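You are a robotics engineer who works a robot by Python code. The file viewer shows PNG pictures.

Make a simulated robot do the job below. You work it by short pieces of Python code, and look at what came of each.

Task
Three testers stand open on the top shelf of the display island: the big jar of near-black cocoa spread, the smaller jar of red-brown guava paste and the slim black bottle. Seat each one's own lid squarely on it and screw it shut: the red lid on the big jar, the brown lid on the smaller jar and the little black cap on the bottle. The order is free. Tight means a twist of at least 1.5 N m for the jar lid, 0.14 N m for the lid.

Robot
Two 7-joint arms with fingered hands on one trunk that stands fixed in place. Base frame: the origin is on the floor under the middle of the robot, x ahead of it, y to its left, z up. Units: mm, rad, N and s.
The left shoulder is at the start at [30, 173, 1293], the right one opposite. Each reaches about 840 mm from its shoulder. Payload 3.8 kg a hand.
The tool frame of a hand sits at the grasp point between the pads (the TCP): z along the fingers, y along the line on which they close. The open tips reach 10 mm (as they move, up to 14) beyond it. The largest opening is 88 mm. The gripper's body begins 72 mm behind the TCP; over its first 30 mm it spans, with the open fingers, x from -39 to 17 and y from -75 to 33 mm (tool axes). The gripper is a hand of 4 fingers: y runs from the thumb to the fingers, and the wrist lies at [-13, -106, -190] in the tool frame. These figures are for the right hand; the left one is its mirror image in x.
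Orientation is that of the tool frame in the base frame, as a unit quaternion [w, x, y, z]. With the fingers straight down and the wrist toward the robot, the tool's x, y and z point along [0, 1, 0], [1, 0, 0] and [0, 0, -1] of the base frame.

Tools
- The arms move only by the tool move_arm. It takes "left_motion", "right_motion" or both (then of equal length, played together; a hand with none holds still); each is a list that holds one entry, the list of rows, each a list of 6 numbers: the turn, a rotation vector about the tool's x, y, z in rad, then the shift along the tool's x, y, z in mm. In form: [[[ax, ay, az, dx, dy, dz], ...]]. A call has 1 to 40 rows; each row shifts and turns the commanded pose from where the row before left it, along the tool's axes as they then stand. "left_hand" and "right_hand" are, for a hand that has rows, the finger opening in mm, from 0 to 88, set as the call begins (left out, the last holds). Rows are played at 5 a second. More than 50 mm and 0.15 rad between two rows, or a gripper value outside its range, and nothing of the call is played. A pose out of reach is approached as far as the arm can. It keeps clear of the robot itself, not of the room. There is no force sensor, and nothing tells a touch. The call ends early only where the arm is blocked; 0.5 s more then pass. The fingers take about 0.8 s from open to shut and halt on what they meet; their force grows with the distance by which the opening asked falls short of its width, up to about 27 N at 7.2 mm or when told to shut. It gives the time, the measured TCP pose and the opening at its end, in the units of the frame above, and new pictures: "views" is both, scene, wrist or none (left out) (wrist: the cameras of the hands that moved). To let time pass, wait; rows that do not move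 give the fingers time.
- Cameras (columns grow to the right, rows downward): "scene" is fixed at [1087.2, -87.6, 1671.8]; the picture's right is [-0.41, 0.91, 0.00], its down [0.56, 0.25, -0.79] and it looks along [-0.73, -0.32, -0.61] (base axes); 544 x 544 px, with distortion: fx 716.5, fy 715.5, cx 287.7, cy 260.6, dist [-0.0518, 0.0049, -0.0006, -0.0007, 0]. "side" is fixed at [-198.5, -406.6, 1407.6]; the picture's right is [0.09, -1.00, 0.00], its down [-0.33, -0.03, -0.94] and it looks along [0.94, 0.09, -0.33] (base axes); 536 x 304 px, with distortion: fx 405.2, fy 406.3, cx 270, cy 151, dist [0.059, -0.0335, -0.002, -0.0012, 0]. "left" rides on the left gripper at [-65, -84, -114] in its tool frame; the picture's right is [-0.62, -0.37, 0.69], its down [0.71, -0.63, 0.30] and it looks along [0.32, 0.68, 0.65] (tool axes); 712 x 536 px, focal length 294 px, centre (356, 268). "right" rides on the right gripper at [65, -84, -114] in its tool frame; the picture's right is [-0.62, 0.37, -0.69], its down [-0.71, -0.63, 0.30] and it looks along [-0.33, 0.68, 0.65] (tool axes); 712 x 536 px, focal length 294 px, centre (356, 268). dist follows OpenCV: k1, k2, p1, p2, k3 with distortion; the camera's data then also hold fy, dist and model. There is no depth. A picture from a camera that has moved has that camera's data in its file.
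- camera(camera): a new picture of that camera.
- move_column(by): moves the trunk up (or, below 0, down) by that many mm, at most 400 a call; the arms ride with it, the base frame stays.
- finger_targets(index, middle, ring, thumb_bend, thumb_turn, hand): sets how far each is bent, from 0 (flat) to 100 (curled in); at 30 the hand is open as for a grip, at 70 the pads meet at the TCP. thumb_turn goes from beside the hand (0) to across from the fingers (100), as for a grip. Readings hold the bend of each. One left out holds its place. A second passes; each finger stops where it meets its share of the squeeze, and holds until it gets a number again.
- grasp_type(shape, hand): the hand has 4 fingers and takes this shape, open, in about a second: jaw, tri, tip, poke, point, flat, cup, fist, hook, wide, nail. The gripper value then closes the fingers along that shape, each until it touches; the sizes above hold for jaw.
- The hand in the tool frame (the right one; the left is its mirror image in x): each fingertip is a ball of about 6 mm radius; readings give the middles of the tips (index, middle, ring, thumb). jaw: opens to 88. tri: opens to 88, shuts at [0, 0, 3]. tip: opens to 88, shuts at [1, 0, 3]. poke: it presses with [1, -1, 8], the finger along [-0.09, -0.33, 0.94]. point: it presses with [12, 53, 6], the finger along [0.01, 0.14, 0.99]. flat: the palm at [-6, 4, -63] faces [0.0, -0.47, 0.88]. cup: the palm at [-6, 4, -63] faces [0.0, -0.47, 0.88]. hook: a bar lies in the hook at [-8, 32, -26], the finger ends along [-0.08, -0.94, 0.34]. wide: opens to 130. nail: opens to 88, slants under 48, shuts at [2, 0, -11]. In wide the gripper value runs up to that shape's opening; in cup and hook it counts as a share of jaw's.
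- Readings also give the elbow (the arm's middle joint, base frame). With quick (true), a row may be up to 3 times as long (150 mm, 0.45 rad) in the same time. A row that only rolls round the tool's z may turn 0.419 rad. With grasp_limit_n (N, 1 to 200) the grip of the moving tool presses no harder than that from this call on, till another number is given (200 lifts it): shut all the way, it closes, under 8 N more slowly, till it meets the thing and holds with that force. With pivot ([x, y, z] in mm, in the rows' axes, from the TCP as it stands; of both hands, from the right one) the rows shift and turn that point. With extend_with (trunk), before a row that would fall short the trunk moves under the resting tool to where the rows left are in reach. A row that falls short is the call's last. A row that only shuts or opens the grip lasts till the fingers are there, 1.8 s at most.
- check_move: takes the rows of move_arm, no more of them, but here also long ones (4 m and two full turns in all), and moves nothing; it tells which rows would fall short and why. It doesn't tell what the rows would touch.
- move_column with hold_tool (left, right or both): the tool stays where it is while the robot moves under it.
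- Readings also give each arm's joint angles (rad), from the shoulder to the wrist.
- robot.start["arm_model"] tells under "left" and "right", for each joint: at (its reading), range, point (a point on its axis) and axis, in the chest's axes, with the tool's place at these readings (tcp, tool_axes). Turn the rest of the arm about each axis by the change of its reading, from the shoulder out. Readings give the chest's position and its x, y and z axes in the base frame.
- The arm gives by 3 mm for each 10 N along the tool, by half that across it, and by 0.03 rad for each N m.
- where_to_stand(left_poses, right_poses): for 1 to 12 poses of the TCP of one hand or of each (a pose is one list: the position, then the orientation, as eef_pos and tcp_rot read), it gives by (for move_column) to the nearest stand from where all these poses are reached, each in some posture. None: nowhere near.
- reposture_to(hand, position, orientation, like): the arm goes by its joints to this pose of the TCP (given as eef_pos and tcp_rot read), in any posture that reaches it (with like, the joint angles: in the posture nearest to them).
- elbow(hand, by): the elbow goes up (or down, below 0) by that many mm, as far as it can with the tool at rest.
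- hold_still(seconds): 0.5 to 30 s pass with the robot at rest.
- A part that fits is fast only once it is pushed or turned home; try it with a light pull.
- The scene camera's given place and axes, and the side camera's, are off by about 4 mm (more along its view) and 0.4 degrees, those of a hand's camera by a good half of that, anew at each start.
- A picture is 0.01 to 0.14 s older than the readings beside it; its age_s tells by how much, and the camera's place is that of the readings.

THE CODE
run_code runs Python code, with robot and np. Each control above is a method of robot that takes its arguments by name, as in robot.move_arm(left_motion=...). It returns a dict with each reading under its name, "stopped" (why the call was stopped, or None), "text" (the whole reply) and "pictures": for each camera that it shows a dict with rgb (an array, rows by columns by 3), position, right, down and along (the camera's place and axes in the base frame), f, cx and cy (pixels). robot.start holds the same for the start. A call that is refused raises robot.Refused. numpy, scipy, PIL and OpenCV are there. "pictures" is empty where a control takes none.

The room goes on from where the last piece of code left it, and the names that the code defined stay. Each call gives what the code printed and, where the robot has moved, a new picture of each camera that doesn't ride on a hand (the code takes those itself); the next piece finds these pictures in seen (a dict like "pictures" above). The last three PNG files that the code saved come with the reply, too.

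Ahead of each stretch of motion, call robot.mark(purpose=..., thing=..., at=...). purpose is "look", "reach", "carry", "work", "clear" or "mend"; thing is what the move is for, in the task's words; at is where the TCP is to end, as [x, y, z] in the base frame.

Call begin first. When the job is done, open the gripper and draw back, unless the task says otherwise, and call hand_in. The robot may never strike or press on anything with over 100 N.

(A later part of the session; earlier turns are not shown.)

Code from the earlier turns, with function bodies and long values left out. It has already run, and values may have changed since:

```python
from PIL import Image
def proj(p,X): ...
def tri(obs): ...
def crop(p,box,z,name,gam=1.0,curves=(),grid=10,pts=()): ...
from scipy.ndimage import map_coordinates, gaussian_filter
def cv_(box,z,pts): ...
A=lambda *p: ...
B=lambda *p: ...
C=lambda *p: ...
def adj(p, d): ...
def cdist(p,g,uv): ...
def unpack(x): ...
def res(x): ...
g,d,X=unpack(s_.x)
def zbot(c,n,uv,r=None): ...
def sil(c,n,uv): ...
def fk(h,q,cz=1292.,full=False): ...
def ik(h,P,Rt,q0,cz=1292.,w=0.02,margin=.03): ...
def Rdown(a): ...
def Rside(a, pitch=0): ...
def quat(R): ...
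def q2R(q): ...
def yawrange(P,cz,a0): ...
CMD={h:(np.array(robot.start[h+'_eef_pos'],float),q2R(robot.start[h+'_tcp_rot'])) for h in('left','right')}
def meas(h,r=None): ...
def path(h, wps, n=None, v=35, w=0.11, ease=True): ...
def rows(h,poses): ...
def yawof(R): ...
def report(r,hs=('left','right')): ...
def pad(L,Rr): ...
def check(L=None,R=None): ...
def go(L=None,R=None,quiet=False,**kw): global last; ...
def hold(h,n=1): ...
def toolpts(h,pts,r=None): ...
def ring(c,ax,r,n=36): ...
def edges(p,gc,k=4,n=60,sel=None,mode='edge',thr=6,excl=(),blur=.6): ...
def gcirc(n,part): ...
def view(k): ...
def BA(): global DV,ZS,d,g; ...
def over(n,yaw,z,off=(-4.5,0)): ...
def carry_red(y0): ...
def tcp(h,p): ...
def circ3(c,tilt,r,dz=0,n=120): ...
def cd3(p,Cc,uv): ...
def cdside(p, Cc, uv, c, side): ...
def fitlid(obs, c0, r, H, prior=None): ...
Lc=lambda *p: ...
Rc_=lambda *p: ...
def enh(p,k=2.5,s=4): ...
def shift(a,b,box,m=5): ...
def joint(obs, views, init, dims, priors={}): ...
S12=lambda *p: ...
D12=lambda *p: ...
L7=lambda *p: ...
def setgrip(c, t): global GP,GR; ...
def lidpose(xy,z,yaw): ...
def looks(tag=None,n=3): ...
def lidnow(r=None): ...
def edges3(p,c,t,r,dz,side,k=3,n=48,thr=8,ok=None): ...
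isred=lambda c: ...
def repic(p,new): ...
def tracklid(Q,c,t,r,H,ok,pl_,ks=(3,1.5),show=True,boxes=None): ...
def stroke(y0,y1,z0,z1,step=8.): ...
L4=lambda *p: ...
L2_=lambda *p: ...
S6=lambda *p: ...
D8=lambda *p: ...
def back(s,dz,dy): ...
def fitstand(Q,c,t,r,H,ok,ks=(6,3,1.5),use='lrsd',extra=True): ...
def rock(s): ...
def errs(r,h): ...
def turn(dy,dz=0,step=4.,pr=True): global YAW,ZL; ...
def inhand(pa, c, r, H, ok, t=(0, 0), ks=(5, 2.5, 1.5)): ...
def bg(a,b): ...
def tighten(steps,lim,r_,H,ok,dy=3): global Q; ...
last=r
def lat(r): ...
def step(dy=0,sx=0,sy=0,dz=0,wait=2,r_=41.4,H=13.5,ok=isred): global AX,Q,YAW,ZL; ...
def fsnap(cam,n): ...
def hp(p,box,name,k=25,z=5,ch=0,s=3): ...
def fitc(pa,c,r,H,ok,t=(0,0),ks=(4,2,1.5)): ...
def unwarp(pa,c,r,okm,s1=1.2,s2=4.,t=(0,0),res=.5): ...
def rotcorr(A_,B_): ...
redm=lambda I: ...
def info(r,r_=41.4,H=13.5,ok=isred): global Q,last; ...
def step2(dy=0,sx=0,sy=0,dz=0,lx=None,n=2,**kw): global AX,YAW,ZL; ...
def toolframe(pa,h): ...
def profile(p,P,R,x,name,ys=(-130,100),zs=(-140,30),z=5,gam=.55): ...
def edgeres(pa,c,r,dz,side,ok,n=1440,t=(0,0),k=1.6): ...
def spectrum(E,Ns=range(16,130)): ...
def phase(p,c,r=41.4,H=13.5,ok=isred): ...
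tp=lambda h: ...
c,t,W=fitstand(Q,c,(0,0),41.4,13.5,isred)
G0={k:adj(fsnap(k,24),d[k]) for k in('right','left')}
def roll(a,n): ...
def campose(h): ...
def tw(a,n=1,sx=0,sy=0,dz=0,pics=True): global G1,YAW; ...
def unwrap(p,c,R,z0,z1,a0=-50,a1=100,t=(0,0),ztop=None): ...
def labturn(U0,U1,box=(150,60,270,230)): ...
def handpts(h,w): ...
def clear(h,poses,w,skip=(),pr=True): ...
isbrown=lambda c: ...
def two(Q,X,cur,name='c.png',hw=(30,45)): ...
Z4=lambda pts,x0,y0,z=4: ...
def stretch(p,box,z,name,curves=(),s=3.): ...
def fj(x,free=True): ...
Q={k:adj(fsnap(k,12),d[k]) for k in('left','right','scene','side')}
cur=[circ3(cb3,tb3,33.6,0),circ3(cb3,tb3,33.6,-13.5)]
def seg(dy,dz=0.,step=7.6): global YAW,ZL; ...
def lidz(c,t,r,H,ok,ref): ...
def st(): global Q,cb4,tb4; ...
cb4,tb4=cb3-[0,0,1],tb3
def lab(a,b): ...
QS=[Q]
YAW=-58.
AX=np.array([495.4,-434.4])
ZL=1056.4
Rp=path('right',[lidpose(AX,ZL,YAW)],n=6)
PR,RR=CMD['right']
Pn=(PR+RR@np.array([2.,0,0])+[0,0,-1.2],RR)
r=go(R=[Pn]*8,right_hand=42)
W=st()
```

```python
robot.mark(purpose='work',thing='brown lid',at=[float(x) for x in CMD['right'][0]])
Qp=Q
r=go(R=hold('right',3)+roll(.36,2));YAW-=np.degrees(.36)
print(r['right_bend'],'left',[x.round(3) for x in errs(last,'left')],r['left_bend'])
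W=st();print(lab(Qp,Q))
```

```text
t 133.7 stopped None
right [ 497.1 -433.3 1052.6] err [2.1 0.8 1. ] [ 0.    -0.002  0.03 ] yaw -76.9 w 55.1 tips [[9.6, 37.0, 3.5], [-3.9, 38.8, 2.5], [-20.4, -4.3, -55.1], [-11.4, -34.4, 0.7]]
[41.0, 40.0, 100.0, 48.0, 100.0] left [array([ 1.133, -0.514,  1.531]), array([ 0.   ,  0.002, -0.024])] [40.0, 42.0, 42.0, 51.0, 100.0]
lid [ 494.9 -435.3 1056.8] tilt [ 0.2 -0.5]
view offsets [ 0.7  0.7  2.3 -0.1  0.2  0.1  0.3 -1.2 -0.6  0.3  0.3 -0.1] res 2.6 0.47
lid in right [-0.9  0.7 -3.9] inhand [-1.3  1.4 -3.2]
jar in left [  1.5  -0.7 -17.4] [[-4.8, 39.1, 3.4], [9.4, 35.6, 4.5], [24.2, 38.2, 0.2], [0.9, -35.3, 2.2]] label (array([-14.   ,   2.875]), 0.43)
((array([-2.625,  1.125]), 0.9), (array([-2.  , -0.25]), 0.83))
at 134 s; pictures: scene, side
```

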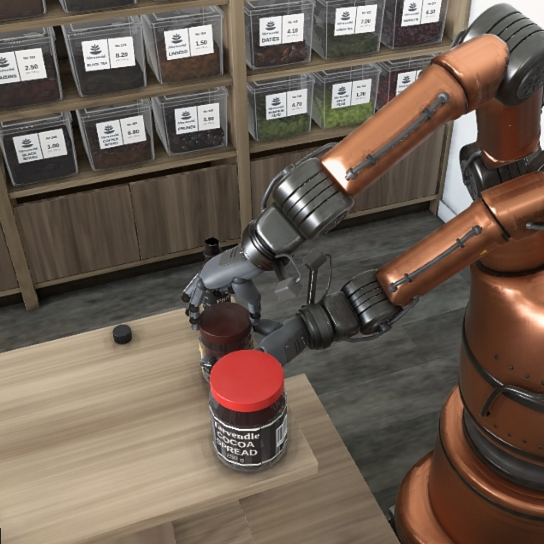

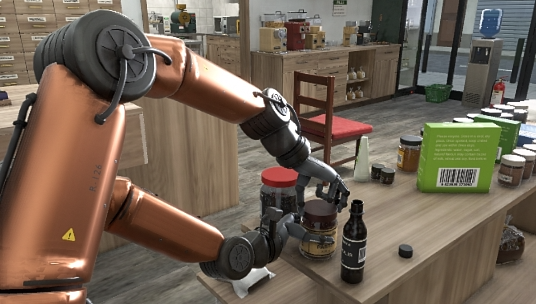

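```python
tw(.145,1,pics=False);W=st();print(lab(Qp,Q))
```

```text
t 134.4 stopped None
right [ 495.6 -432.9 1052.8] err [0.6 1.2 1.2] [ 0.004 -0.002  0.035] yaw -85.0 w 55.0 tips [[8.8, 37.1, 4.8], [-5.5, 38.7, 2.8], [-20.4, -4.3, -55.1], [1.2, -35.0, 3.1]]
[41.0, 40.0, 100.0, 51.0, 99.0] left [array([-0.967, -0.614,  3.031]), array([-0.001,  0.003, -0.029])] [[-4.8, 39.1, 3.4], [9.4, 35.6, 4.5], [24.0, 38.4, 0.8], [2.2, -35.0, 2.2]]
cam (array([ 0.4, -1.1,  0.3]), array([ 0.002, -0.003,  0.032])) (array([0.8, 0.6, 2.3]), array([-0.001,  0.003, -0.03 ]))
lid [ 493.6 -435.5 1057.2] tilt [-0.1 -1.8]
view offsets [ 1.1  1.7  3.6 -0.1  0.3  0.1  0.7 -0.3 -0.3  0.1  0.4 -0.1] res 3.6 0.49
lid in right [-1.5 -0.2 -4.2] inhand [-1.9  1.1 -3.2]
jar in left [  1.8  -1.3 -17.5] [[-4.8, 39.1, 3.4], [9.4, 35.6, 4.5], [24.0, 38.4, 0.8], [2.2, -35.0, 2.2]] label (array([-14.   ,   5.625]), 0.34)
((array([-4.875,  2.375]), 0.88), (array([-3.75, -0.75]), 0.78))
at 134 s; pictures: scene, side
```

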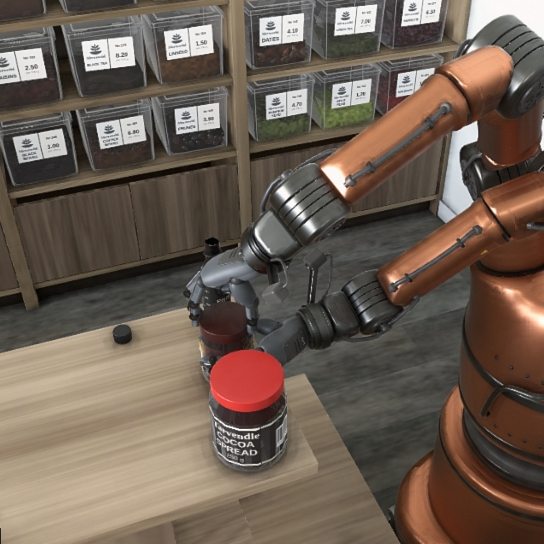

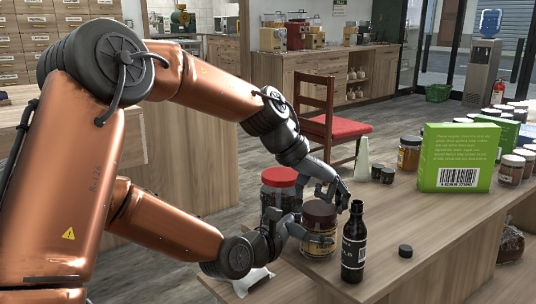

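```python
QS=[Qp,Q]
tw(.145,1,sx=-1,pics=False);W=st();print(lab(Qp,Q));QS.append(Q)
```

```text
t 135.1 stopped None
right [ 499.6 -433.2 1054.4] err [5.6 0.9 2.8] [-0.002 -0.008  0.025] yaw -93.8 w 48.4 tips [[6.0, 34.0, 5.8], [-7.1, 36.7, 3.2], [-20.4, -4.3, -55.1], [16.7, -24.6, 1.6]]
[44.0, 42.0, 100.0, 55.0, 89.0] left [array([-2.367,  1.086,  2.731]), array([ 0.001, -0.011, -0.022])] [[-6.2, 38.1, 4.8], [8.3, 36.0, 3.8], [23.1, 38.5, 1.7], [1.8, -35.7, 1.5]]
cam (array([ 4.1, -0.7,  2.4]), array([-0.006, -0.005,  0.024])) (array([-2.3,  1.5,  3.1]), array([ 0.001, -0.01 , -0.023]))
lid [ 491.6 -433.6 1056.8] tilt [-0.8 -3.2]
view offsets [-0.1 -0.1  4.   0.5  0.5 -0.4  0.1  0.6  0.2 -0.3 -0.1 -0.1] res 4.0 0.77
lid in right [-5.7 -0.4 -3.1] inhand [-7.  -2.3 -4.5]
jar in left [  3.6  -2.5 -16.6] [[-6.2, 38.1, 4.8], [8.3, 36.0, 3.8], [23.1, 38.5, 1.7], [1.8, -35.7, 1.5]] label (array([-1.5  ,  9.625]), 0.16)
((array([-7.125,  7.625]), 0.72), (array([-4.5  , -0.375]), 0.75))
at 135 s; pictures: scene, side
```

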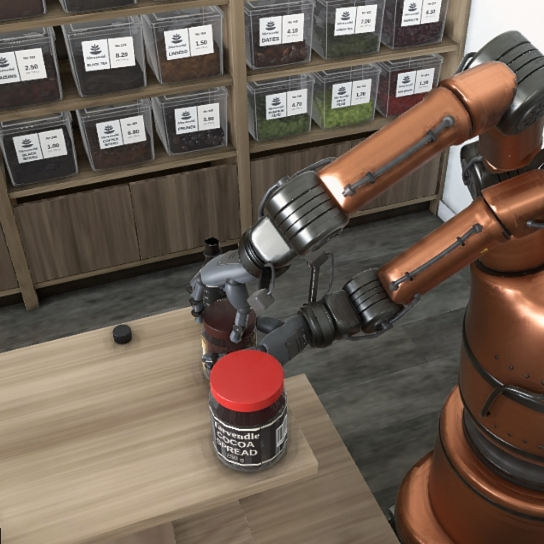

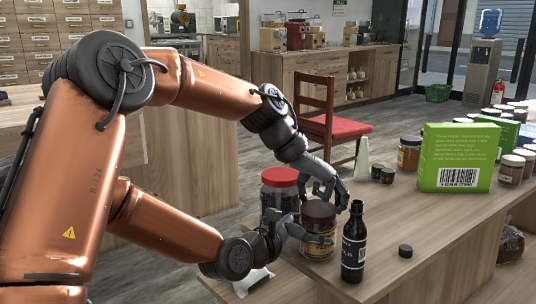

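```python
PR,RR=CMD['right'];y0=yawof(RR)
GP=np.array([1.2,.5,-3.6]);YAW=-50.;AX=np.array([495.0,-434.4]);ZL=1055.8
Rp=[(PR+[1,0,1],Rdown(y0+1.5)),(PR+[1,0,1],Rdown(y0+3))]+path('right',[lidpose(AX,ZL,YAW)],n=6)
robot.mark(purpose='mend',thing='brown lid',at=[float(x) for x in Rp[-1][0]])
r=go(R=Rp,right_hand=84);report(r,['left']);print(r['right_joint angles'],r['left_bend'],r['right_bend'])
W=st();print(lab(Qp,Q))
crop(W['l'],(230,100,530,460),3,'a.png',gam=.6,grid=20,curves=[circ3(cb4,tb4,33.6,0),circ3(cb4,tb4,33.6,-13.5)])
```

```text
t 137.2 stopped None
right [ 494.7 -432.6 1052.1] err [ 0.9  2.2 -0.1] [-0.003  0.003 -0.   ] yaw -50.0 w 80.0 tips [[7.0, 43.3, 3.5], [-7.8, 48.3, 3.0], [-21.3, -6.6, -46.6], [0.7, -49.0, 0.9]]
t 137.2 stopped None
left [ 497.6 -446.4 1006.2] err [2.4 2.6 1.7] [ 0.002 -0.003  0.   ] yaw 12.0 w 58.5 tips [[-5.5, 39.8, 3.5], [10.2, 36.4, 3.7], [24.3, 36.5, 0.2], [-0.9, -35.7, 3.4]]
[-0.489, 0.447, -1.049, 1.742, -0.429, 0.433, 0.759] [38.0, 42.0, 42.0, 49.0, 99.0] [33.0, 31.0, 95.0, 36.0, 97.0]
lid [ 495.9 -433.3 1056.5] tilt [-0.4  0.1]
view offsets [ 0.2 -2.2  0.1  0.2  0.  -0.1  1.5 -0.4 -0.4  0.3  0.4  0.1] res 3.3 0.53
lid in right [ 2.   0.4 -4.1] inhand [ 2.   0.5 -3.9]
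jar in left [  5.   -0.3 -13.3] [[-5.5, 39.8, 3.5], [10.2, 36.4, 3.7], [24.3, 36.5, 0.2], [-0.9, -35.7, 3.4]] label (array([-14.  ,   0.25]), 0.41)
((array([-1.25, -1.  ]), 0.96), (array([-2.625, -1.125]), 0.9))
at 137 s; pictures: scene, side, a.png
```

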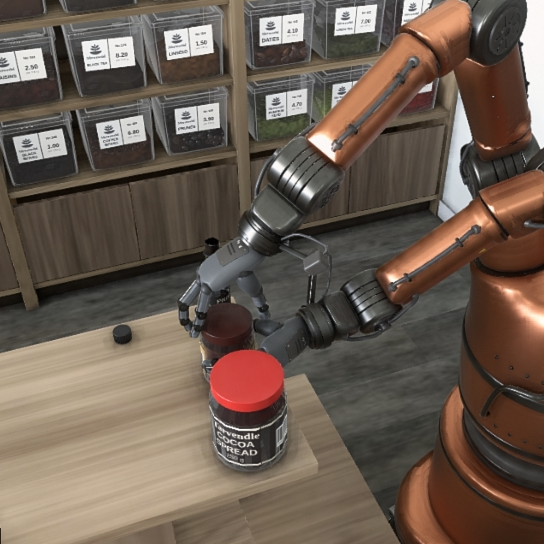

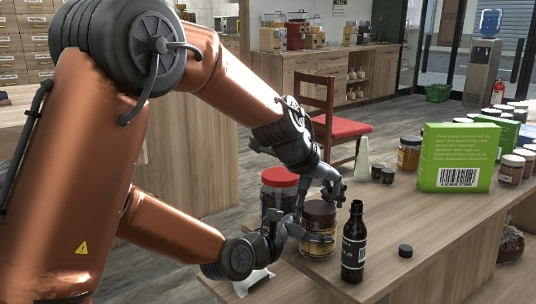

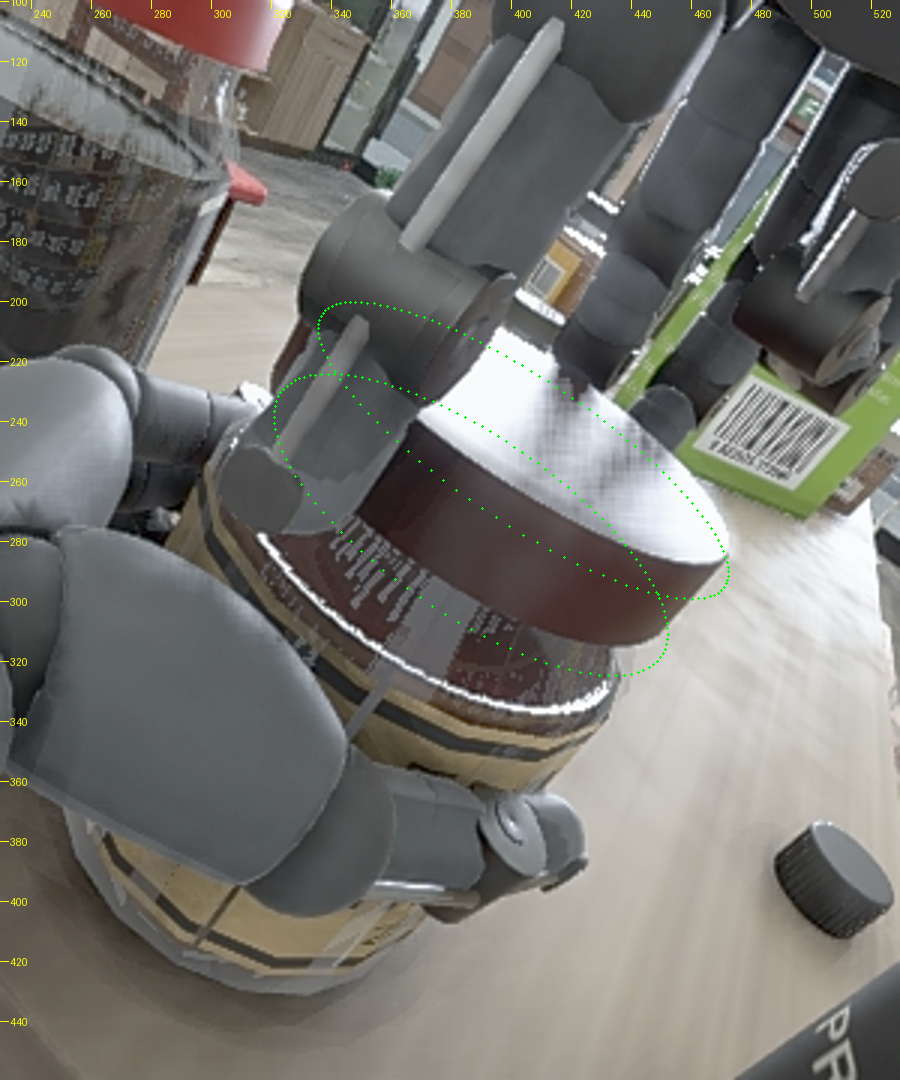

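```python
robot.mark(purpose='work',thing='brown lid',at=[float(x) for x in CMD['right'][0]])
Qp=Q
r=go(R=hold('right',11)+roll(.50,2),right_hand=42);YAW-=np.degrees(.50)
print(r['right_bend'],'left',[x.round(3) for x in errs(last,'left')],r['left_bend'],campose('right'),campose('left'))
cb4=np.array([495.5,-434,1056.6]);tb4=np.zeros(2)
W=st();print(lab(Qp,Q))
```

```text
t 140.9 stopped None
right [ 493.6 -433.3 1051.6] err [-0.2  1.5 -0.6] [ 0.003 -0.008  0.02 ] yaw -77.5 w 51.2 tips [[11.6, 36.9, 4.5], [-5.4, 38.6, 3.2], [-22.9, -4.4, -55.0], [-12.1, -34.1, 1.1]]
[41.0, 40.0, 100.0, 49.0, 100.0] left [array([1.233, 0.186, 1.231]), array([-0.   , -0.001, -0.023])] [38.0, 42.0, 42.0, 49.0, 100.0] (array([-0.8,  1. , -0.3]), array([-0.002, -0.005,  0.02 ])) (array([1. , 0.1, 1.9]), array([-0.002,  0.   , -0.022]))
lid [ 494.2 -435.  1057.4] tilt [ 0.5 -0.9]
view offsets [ 0.6  0.8  2.6  0.   0.1  0.4  0.6 -0.5 -0.1  0.3  0.4  0. ] res 2.6 0.5
lid in right [ 0.9  0.7 -4.5] inhand [ 0.3  3.  -2. ]
jar in left [  2.4  -0.7 -16.7] [[-6.4, 41.4, 3.5], [8.7, 36.0, 3.9], [22.3, 37.3, -0.1], [1.3, -34.6, 2.5]] label (array([-14. ,   3.5]), 0.44)
((array([-3.   ,  2.375]), 0.87), (array([-3.5  , -0.875]), 0.81))
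at 141 s; pictures: scene, side
```

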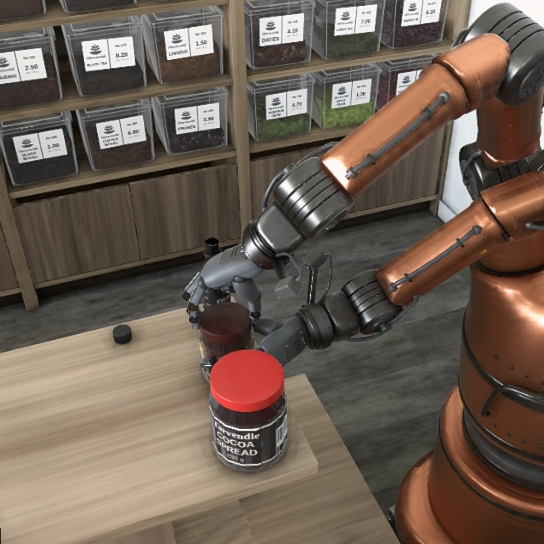

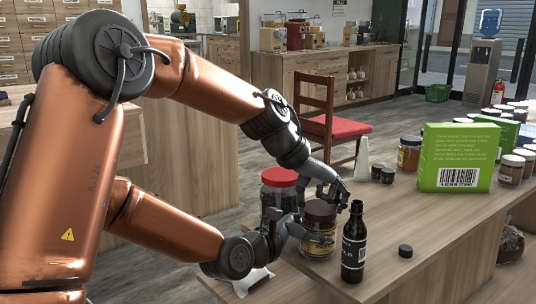

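```python
tw(.10,1,pics=False);W=st();print(lab(Qp,Q))
```

```text
t 141.6 stopped None
right [ 492.6 -432.2 1051.9] err [-1.2  2.6 -0.3] [0.006 0.004 0.03 ] yaw -82.7 w 51.4 tips [[9.4, 36.7, 2.8], [-6.5, 36.7, 3.2], [-22.9, -4.4, -55.0], [-5.8, -36.5, 1.8]]
[42.0, 43.0, 100.0, 51.0, 100.0] left [array([3.633, 0.986, 0.731]), array([-0.001,  0.003, -0.029])] [[-5.5, 42.9, 3.4], [9.7, 36.5, 3.8], [22.7, 37.2, 1.2], [0.2, -31.0, 1.9]]
cam (array([-0.7,  1.9, -1.4]), array([0.002, 0.007, 0.027])) (array([2.8, 0.4, 1.9]), array([-0.002,  0.004, -0.029]))
lid [ 497.  -431.9 1057. ] tilt [ 1.  -0.3]
view offsets [ 0.6  1.4  3.6 -0.1  0.1  0.2 -3.1  0.5 -2.8 -0.1 -0.   0.1] res 3.6 0.56
lid in right [ 0.8  3.9 -6.8] inhand [ 4.4 -0.5 -3.3]
jar in left [  1.8   0.3 -20.2] [[-5.5, 42.9, 3.4], [9.7, 36.5, 3.8], [22.7, 37.2, 1.2], [0.2, -31.0, 1.9]] label (array([-14.   ,  -9.375]), 0.19)
((array([-6.375, -0.5  ]), 0.78), (array([-6.  , -0.25]), 0.72))
at 142 s; pictures: scene, side
```

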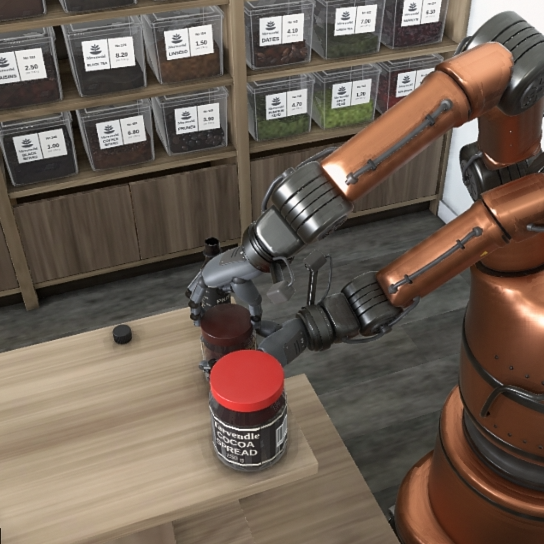

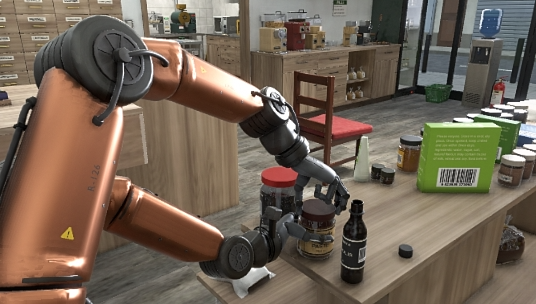

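```python
def polar(p,c,t,rs,dzs,n=1440):
    a=p.get('f32',p['rgb'].astype(float)).mean(2);out=[]
    for r_,dz in zip(rs,dzs):
        uv=proj(p,circ3(c,t,r_,dz,n));out.append(map_coordinates(a,[uv[:,1],uv[:,0]],order=3))
    return np.array(out)
def showpolar(p,c,t,R,H,k=25):
    rs=np.r_[np.arange(R*.4,R,.25),np.full(int(H*4),R)];dz=np.r_[np.zeros(len(rs)-int(H*4)),-np.arange(int(H*4))/4]
    U=polar(p,c,t,rs,dz);return np.clip(128+(U-gaussian_filter(U,(0,16),mode='wrap'))*k,0,255).astype(np.uint8)
Fn={k:adj(fsnap(k,64),d[k]) for k in('right','left')}
cr=fitc(Fn['right'],np.array([497,-432.5,1056.8]),33.6,13.5,isbrown);cl=fitc(Fn['left'],np.array([497,-432.5,1056.8]),33.6,13.5,isbrown,ks=(8,4,2))
c0=fitc(G0['right'],c,41.4,13.5,isred);c0l=fitc(G0['left'],c,41.4,13.5,isred)
ims=[showpolar(Fn['right'],cr,(0,0),33.6,13.5),showpolar(Fn['left'],cl,(0,0),33.6,13.5),showpolar(G0['right'],c0,(0,0),41.4,13.5),showpolar(G0['left'],c0l,(0,0),41.4,13.5)]
A_=np.vstack(ims);Image.fromarray(A_).resize((1440,A_.shape[0]*2)).save('a.png');print(cr,cl)
```

```text
[ 497.315 -431.584 1054.38 ] [ 494.525 -428.805 1060.182]
at 142 s; pictures: a.png
```

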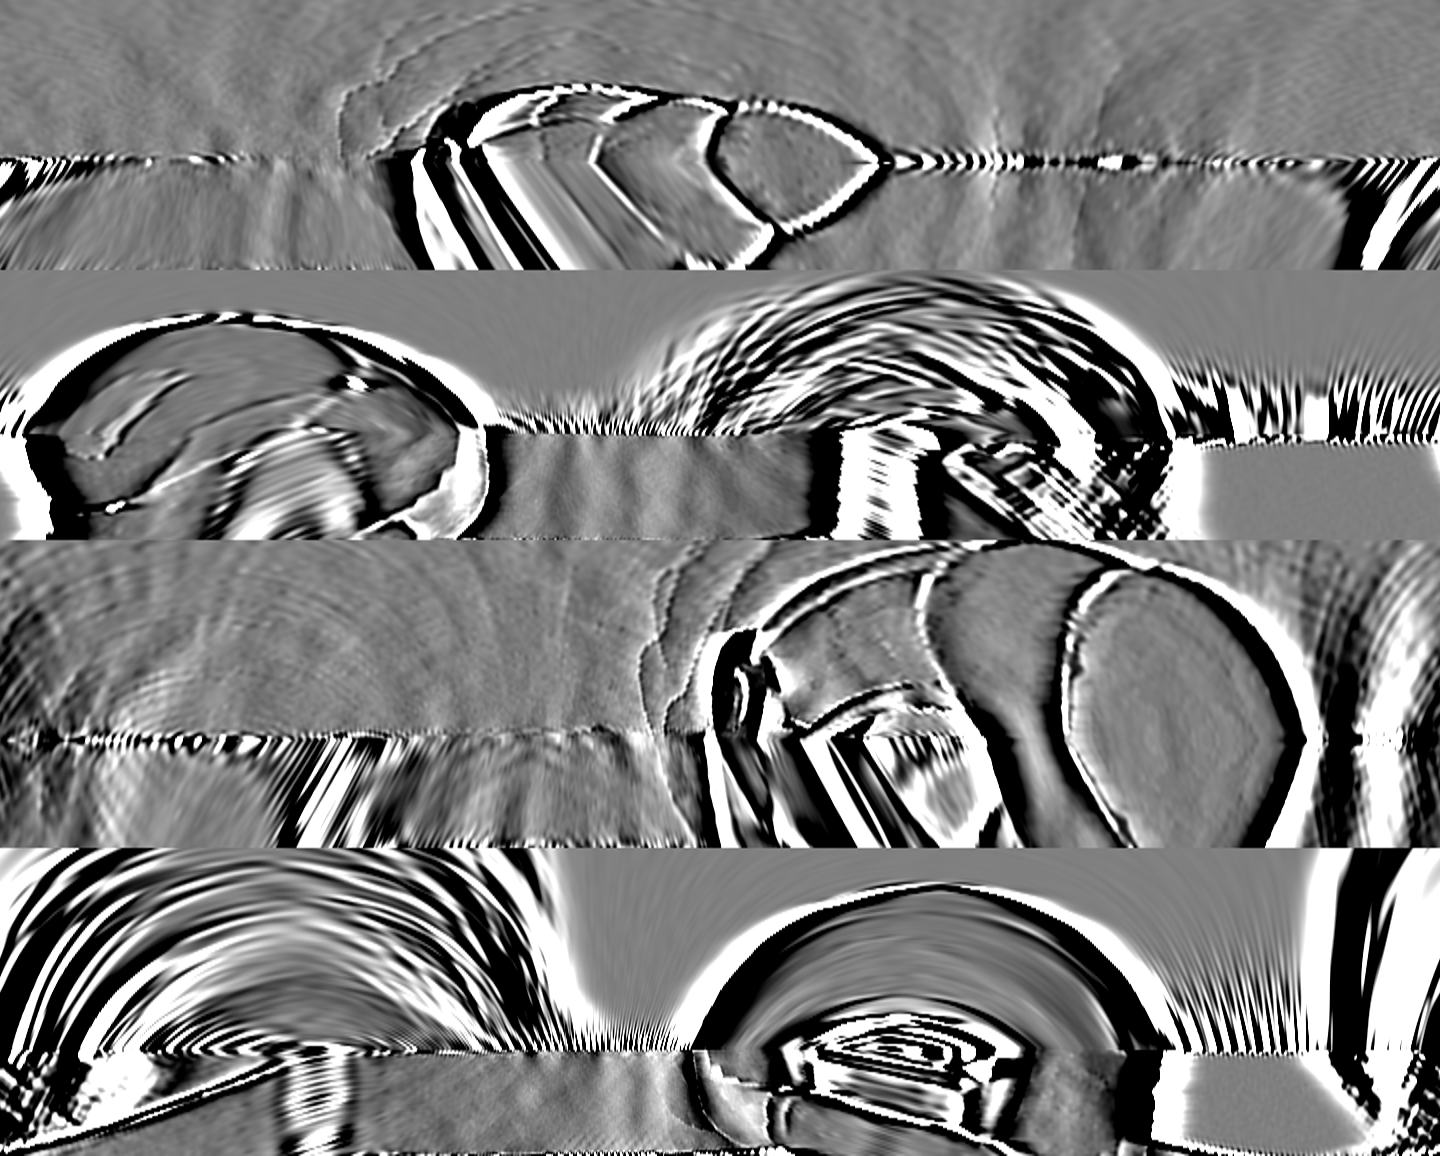

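```python
for i in range(3):
    r=robot.hold_still(seconds=.5);last=r
    (a,b),(a2,b2)=errs(r,'right'),errs(r,'left')
    print(r['time'],a.round(1),b.round(3),a2.round(1),b2.round(3),r['right_bend'],r['right_fingertips'],r['left_bend'],r['left_fingertips'])
    if r['right_fingertips'][3][0]>6:break
W=st();print(lab(Qp,Q))
```

```text
142.1 [-1.2  2.9 -0.2] [0.008 0.004 0.032] [3.6 1.1 0.4] [-0.001  0.001 -0.031] [42.0, 43.0, 100.0, 51.0, 100.0] [[9.4, 36.7, 2.8], [-8.2, 36.4, 2.0], [-22.9, -4.4, -55.0], [-5.0, -35.7, 1.5]] [38.0, 44.0, 42.0, 50.0, 99.0] [[-5.6, 41.9, 3.5], [9.7, 36.5, 3.8], [22.7, 37.2, 1.2], [0.2, -31.0, 1.9]]
142.6 [-1.1  2.9 -0.3] [0.008 0.004 0.034] [3.5 1.1 0.4] [-0.001 -0.    -0.034] [42.0, 43.0, 100.0, 51.0, 100.0] [[7.7, 37.2, 2.5], [-8.2, 36.4, 2.0], [-22.9, -4.4, -55.0], [-5.0, -35.7, 1.5]] [38.0, 44.0, 42.0, 50.0, 99.0] [[-5.6, 41.9, 3.5], [9.7, 36.5, 3.8], [22.7, 37.2, 1.2], [0.2, -31.0, 1.9]]
143.1 [-1.1  2.8 -0.2] [0.008 0.004 0.034] [3.5 1.1 0.4] [-0.001 -0.    -0.034] [42.0, 43.0, 100.0, 51.0, 100.0] [[7.7, 37.2, 2.5], [-8.2, 36.4, 2.0], [-22.9, -4.4, -55.0], [-5.0, -35.7, 1.5]] [38.0, 44.0, 42.0, 50.0, 99.0] [[-5.6, 41.9, 3.5], [9.7, 36.5, 3.8], [22.7, 37.2, 1.2], [0.2, -31.0, 1.9]]
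lid [ 497.2 -431.5 1057. ] tilt [ 0.4 -0.3]
view offsets [ 0.3  2.   2.9 -0.1  0.   0.2  1.  -0.7 -0.4  0.2  0.4 -0.1] res 2.9 0.51
lid in right [ 4.8 -1.6 -4.3] inhand [ 4.6 -0.6 -3.2]
jar in left [  1.5   0.5 -20.3] [[-5.6, 41.9, 3.5], [9.7, 36.5, 3.8], [22.7, 37.2, 1.2], [0.2, -31.0, 1.9]] label (array([-14.,   3.]), 0.18)
((array([-5.625, -1.5  ]), 0.77), (array([-8.875, -1.875]), 0.72))
at 143 s; pictures: scene, side
```

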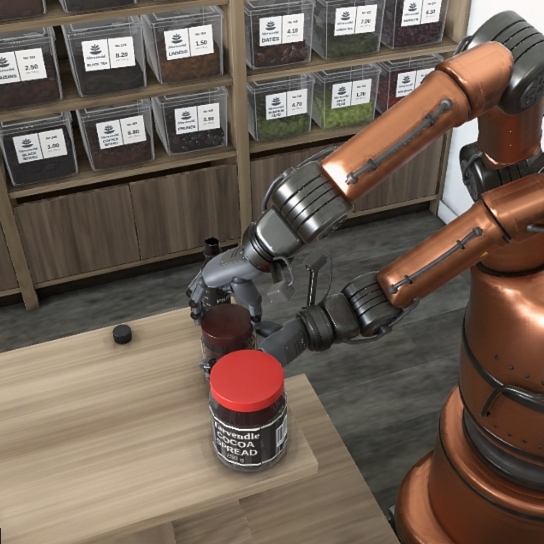

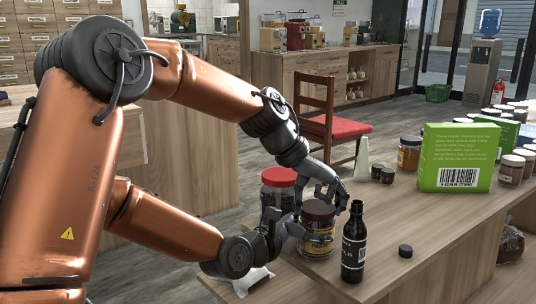

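```python
PR,RR=CMD['right']
Rp=[(PR+RR@np.array([0,-(i+1)*1.,0]),RR) for i in range(6)]
robot.mark(purpose='work',thing='brown lid',at=[float(x) for x in Rp[-1][0]])
r=go(R=Rp+[Rp[-1]]*2,right_hand=34)
print(r['right_bend'],'left',[x.round(3) for x in errs(last,'left')],r['left_bend'],campose('right'),campose('left'))
W=st();print(lab(Qp,Q))
```

```text
t 144.7 stopped None
right [ 492.2 -430.1 1051.2] err [-1.  -1.3 -1. ] [-0.     0.006  0.034] yaw -82.4 w 50.1 tips [[7.2, 38.1, 2.6], [-8.2, 36.4, 2.0], [-22.9, -4.4, -55.0], [-3.9, -35.1, 1.7]]
[41.0, 43.0, 100.0, 52.0, 100.0] left [array([0.933, 1.486, 0.931]), array([-0.004,  0.001, -0.037])] [39.0, 44.0, 43.0, 50.0, 99.0] (array([-1.9, -0.6, -1.6]), array([-0.003,  0.008,  0.032])) (array([1.5, 2.9, 0.2]), array([-0.002,  0.002, -0.033]))
lid [ 496.  -429.4 1056.3] tilt [-0.2  0.7]
view offsets [  1.3   0.6   3.1  -0.1   0.3   0.    2.    0.6 -10.3  -0.1   0.    0.3] res 10.3 0.66
lid in right [2.5 9.3 4.6] inhand [ 5.2 -1.2 -5. ]
jar in left [  1.8   0.6 -20.4] [[-5.6, 40.9, 3.3], [8.3, 34.1, 3.8], [22.8, 35.7, 0.8], [0.2, -31.0, 1.9]] label (array([-0.125,  8.   ]), 0.15)
((array([-6.25, -0.5 ]), 0.79), (array([-8.5  , -0.875]), 0.71))
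at 145 s; pictures: scene, side
```

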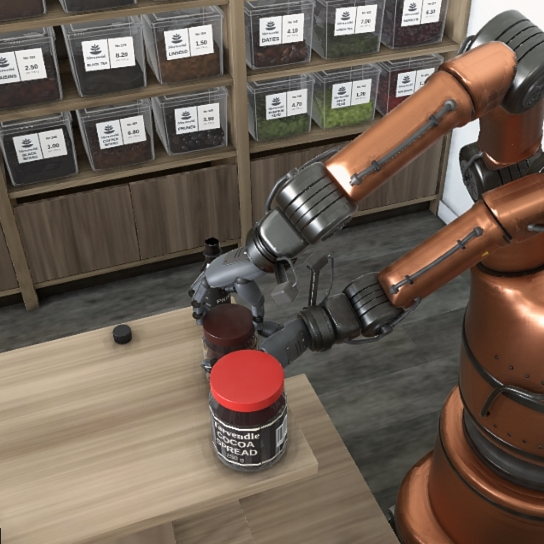

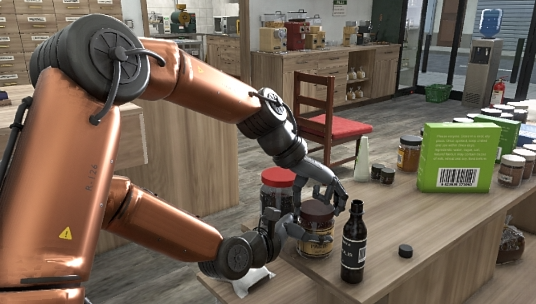

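```python
def st2():
    global Q
    Q={k:adj(fsnap(k,8),d[k]) for k in('left','right','scene','side')}
    P,R=meas('right');c0=P+R@np.array([2,0,-3.5])
    print('inhand',inhand(Q['right'],c0,33.6,13.5,isbrown,ks=(7,3,1.5)),lab(Qp,Q),last['left_bend'])
tw(.10,1,sx=1.5,pics=False);st2()
```

```text
t 145.4 stopped None
right [ 491.  -429.1 1052.9] err [-3.7 -0.4  0.7] [-0.002  0.006  0.03 ] yaw -88.4 w 48.2 tips [[5.0, 38.7, 2.8], [-10.0, 34.7, 3.5], [-22.9, -4.4, -55.0], [-1.7, -34.7, 1.9]]
[41.0, 45.0, 100.0, 54.0, 100.0] left [array([2.433, 0.786, 1.431]), array([-0.005,  0.005, -0.031])] [[-5.0, 41.4, 2.5], [8.8, 35.0, 4.6], [24.1, 35.8, 0.8], [-3.3, -29.7, 2.4]]
cam (array([-3.5, -1.2, -0.5]), array([-0.002,  0.008,  0.029])) (array([3.1, 1.6, 0.5]), array([-0.004,  0.007, -0.029]))
inhand [ 3.1 11.6  5.5] ((array([-5.375, -7.   ]), 0.78), (array([-9.5, -3.5]), 0.69)) [38.0, 44.0, 43.0, 50.0, 98.0]
at 145 s; pictures: scene, side
```

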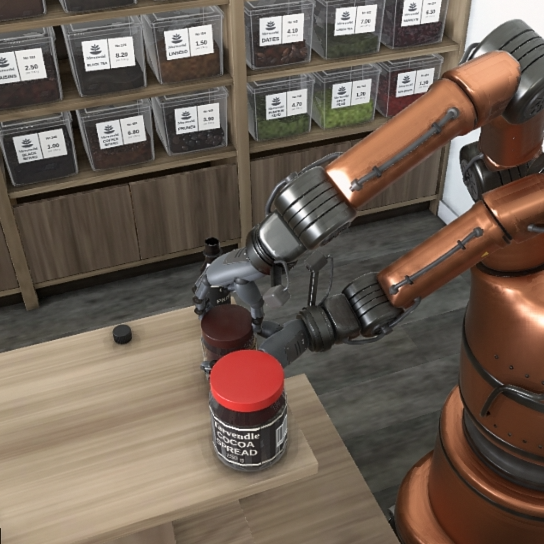

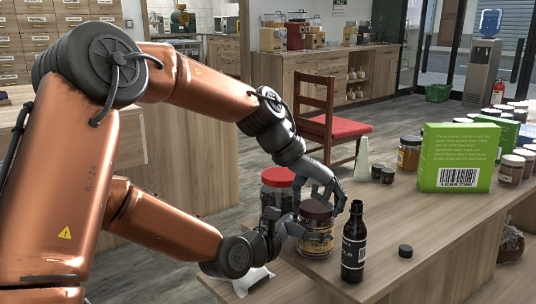

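```python
P,R=meas('right');tp_=toolpts('right',last['right_fingertips'])
crop(Q['right'],(170,190,430,450),4,'b.png',gam=.55,grid=20,pts=list(tp_),curves=[circ3(P+R@np.array([6,-1,-3.5]),(0,0),33.6,0)])
crop(Q['left'],(230,100,530,460),3,'a.png',gam=.55,grid=20,pts=list(tp_))
two(Q,[497,-430,1055],[])
```

```text
at 145 s; pictures: b.png, a.png, c.png
```

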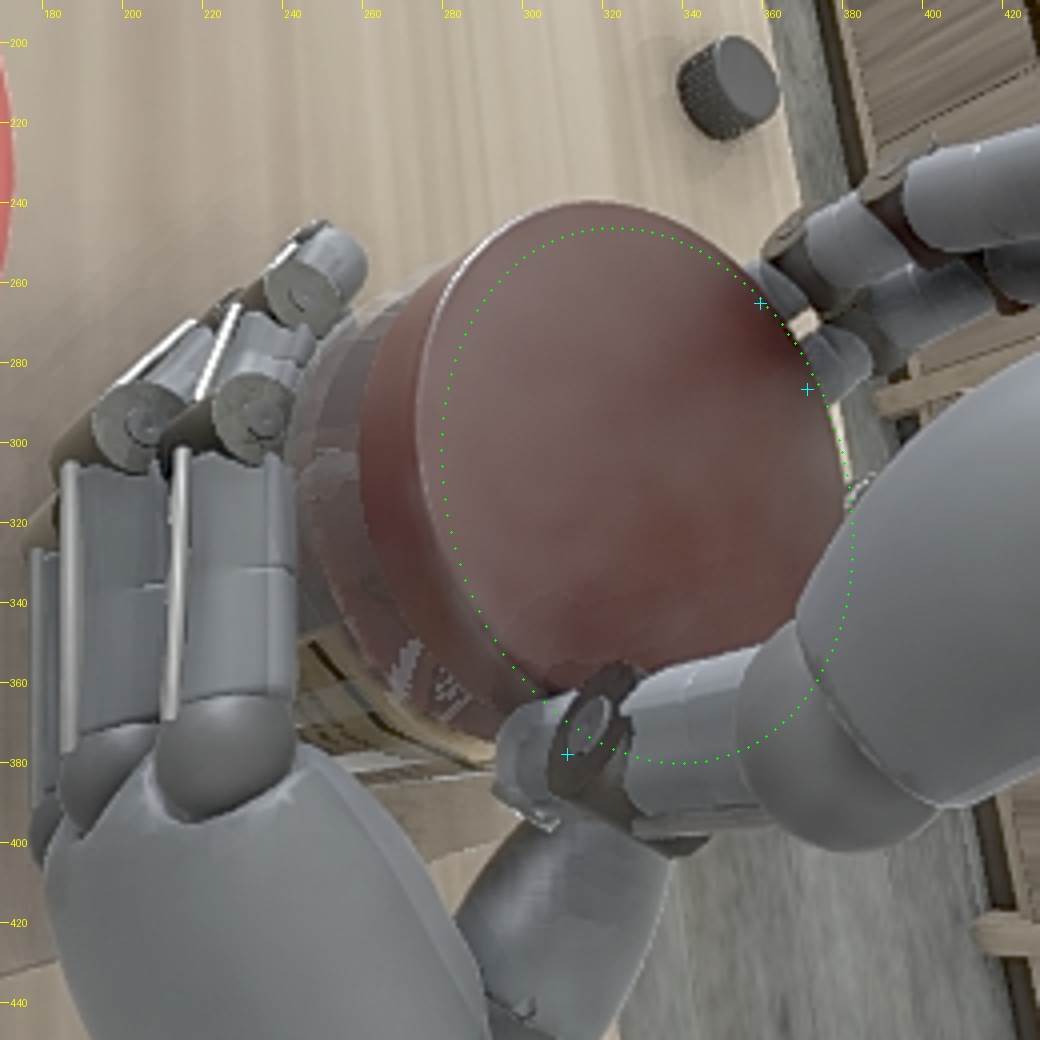

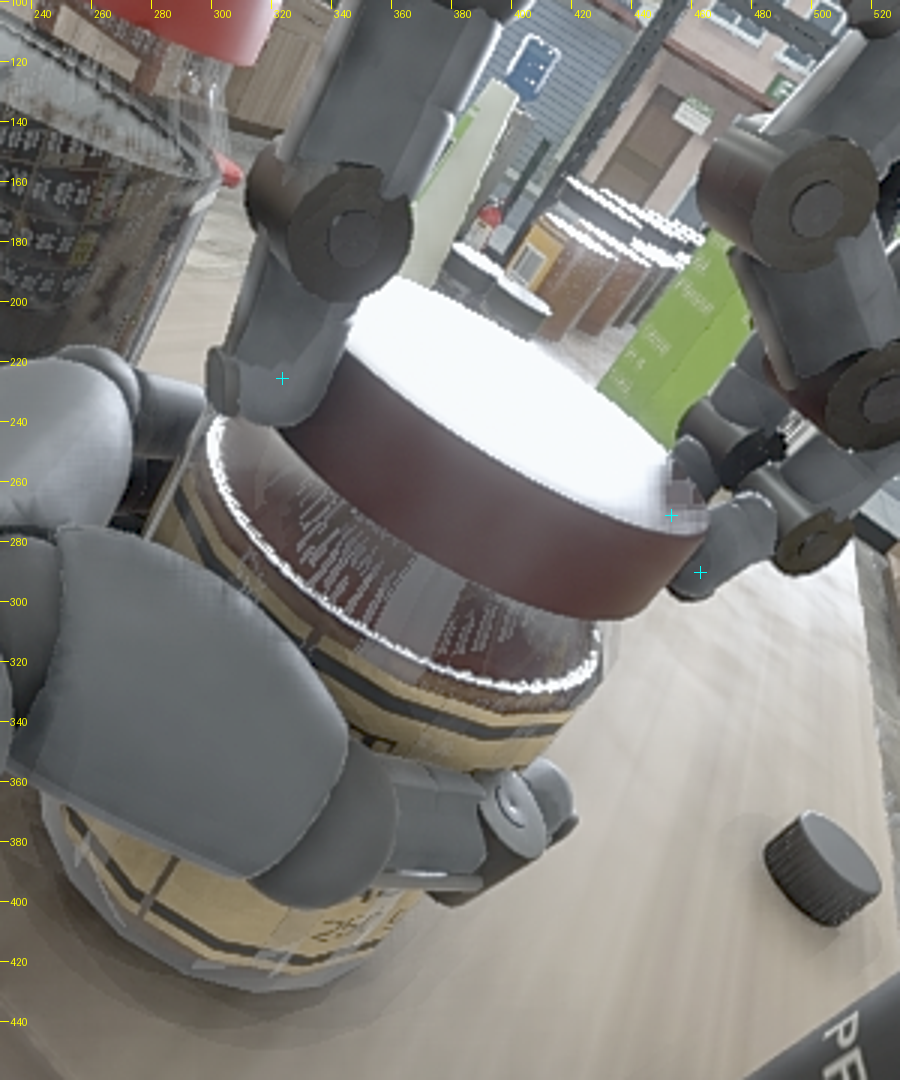

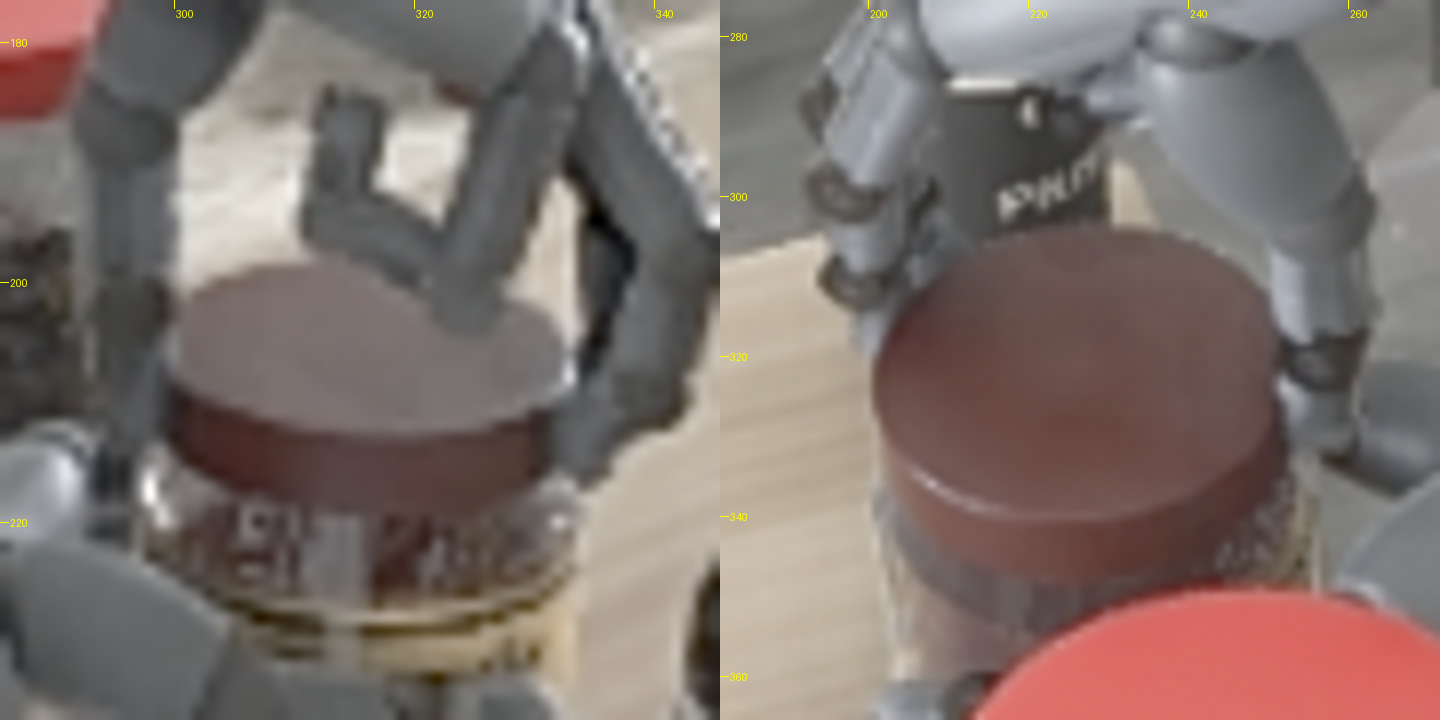

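```python
PR,RR=CMD['right'];y0=yawof(RR)
GP=np.array([-2.8,1.,-3.5]);YAW=-52.;AX=np.array([496.0,-432.0]);ZL=1056.4
Rp=[(PR+[0,-2,1],Rdown(y0+1.5)),(PR+[1,-3,4],Rdown(y0+4))]+path('right',[lidpose(AX,ZL+15,YAW)],n=5)
robot.mark(purpose='mend',thing='brown lid',at=[float(x) for x in Rp[-1][0]])
r=go(R=Rp,right_hand=86)
r=robot.grasp_type(shape='jaw',hand='right');last=r;report(r);print(r['left_bend'])
cb4=np.array([496.,-432,1056.6]);tb4=np.zeros(2)
Q={k:adj(fsnap(k,8),d[k]) for k in('left','right','scene','side')}
cb4,tb4,W=fitstand(Q,cb4,tb4,33.6,13.5,isbrown,ks=(6,3,1.5),extra=False)
P,R=toolframe(W['r'],'right');print('lid in right',(R.T@(cb4-P)).round(1),'inhand',inhand(Q['right'],cb4,33.6,13.5,isbrown))
cur=[circ3(cb4,tb4,33.6,0),circ3(cb4,tb4,33.6,-13.5)]
crop(W['r'],(170,190,430,450),4,'b.png',gam=.55,grid=20,curves=cur)
crop(W['l'],(230,100,530,460),3,'a.png',gam=.55,grid=20,curves=cur)
```

```text
Traceback (most recent call last):
  File "code111", line 5, in <module>
    r=go(R=Rp,right_hand=86)
  File "code8", line 44, in go
    r=robot.move_arm(**kw);last=r
Refused: row 4 steps farther than a row can; nothing moved
at 145 s; pictures: scene, side
```

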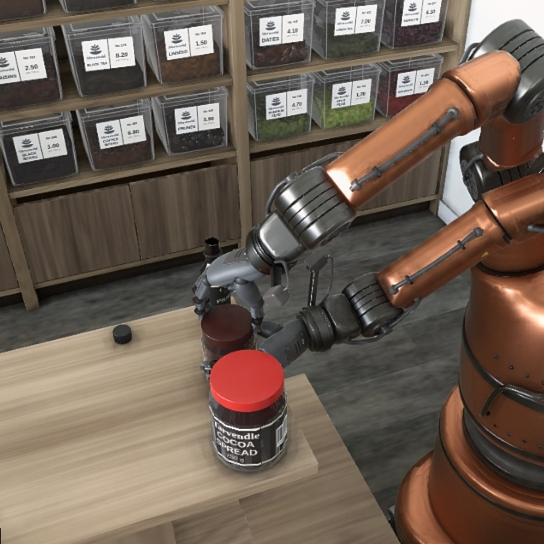

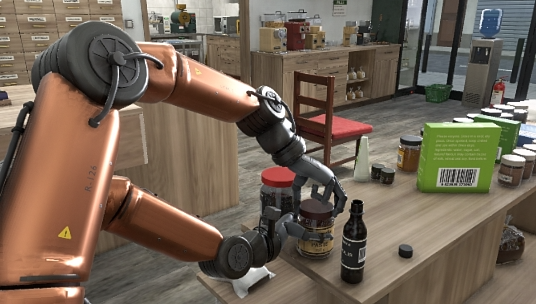

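```python
def pathfrom(h,start,wps,**kw):
    o=CMD[h];CMD[h]=start
    try: return path(h,wps,**kw)
    finally: CMD[h]=o
p1=(PR+[0,-2,1],Rdown(y0+2))
Rp=[p1]+pathfrom('right',p1,[lidpose(AX,ZL+15,YAW)],n=7)
r=go(R=Rp,right_hand=86)
r=robot.grasp_type(shape='jaw',hand='right');last=r;report(r);print(r['left_bend'])
cb4=np.array([496.,-432,1056.6]);tb4=np.zeros(2)
Q={k:adj(fsnap(k,8),d[k]) for k in('left','right','scene','side')}
cb4,tb4,W=fitstand(Q,cb4,tb4,33.6,13.5,isbrown,ks=(6,3,1.5),extra=False)
P,R=toolframe(W['r'],'right');print('lid in right',(R.T@(cb4-P)).round(1),'inhand',inhand(Q['right'],cb4,33.6,13.5,isbrown))
cur=[circ3(cb4,tb4,33.6,0),circ3(cb4,tb4,33.6,-13.5)]
crop(W['r'],(170,190,430,450),4,'b.png',gam=.55,grid=20,curves=cur)
crop(W['l'],(230,100,530,460),3,'a.png',gam=.55,grid=20,curves=cur)
```

```text
t 147.5 stopped None
right [ 496.7 -428.2 1068.5] err [-0.9  1.3  0.6] [0.002 0.001 0.001] yaw -51.9 w 81.9 tips [[7.1, 47.1, 2.6], [-8.0, 48.8, 3.1], [-20.6, -5.9, -45.1], [-0.1, -49.9, 1.2]]
t 148.4 stopped None
left [ 497.2 -448.3 1004.8] err [2.  0.7 0.3] [ 0.001 -0.002 -0.001] yaw 12.0 w 55.1 tips [[-4.3, 41.5, 2.6], [8.6, 34.9, 3.4], [23.5, 37.2, 0.1], [-1.8, -31.3, 1.5]]
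right [ 496.5 -428.4 1068.4] err [-1.1  1.1  0.5] [0.    0.    0.001] yaw -52.0 w 82.9 tips [[5.2, 49.9, 2.9], [-8.8, 49.8, 3.6], [-23.1, 43.0, 2.2], [-0.1, -49.9, 1.2]]
[38.0, 44.0, 42.0, 50.0, 99.0]
lid [ 496.4 -429.4 1056.5] tilt [-0.   0.9]
view offsets [ 0.6  0.6  2.1 -0.   0.1  0.3  0.4 -0.5  0.   0.4  0.3  0.1] res 2.4 0.4
lid in right [ 0.1 -0.8 11.9] inhand [-0.1 -0.8 12.1]
at 148 s; pictures: scene, side, b.png, a.png
```

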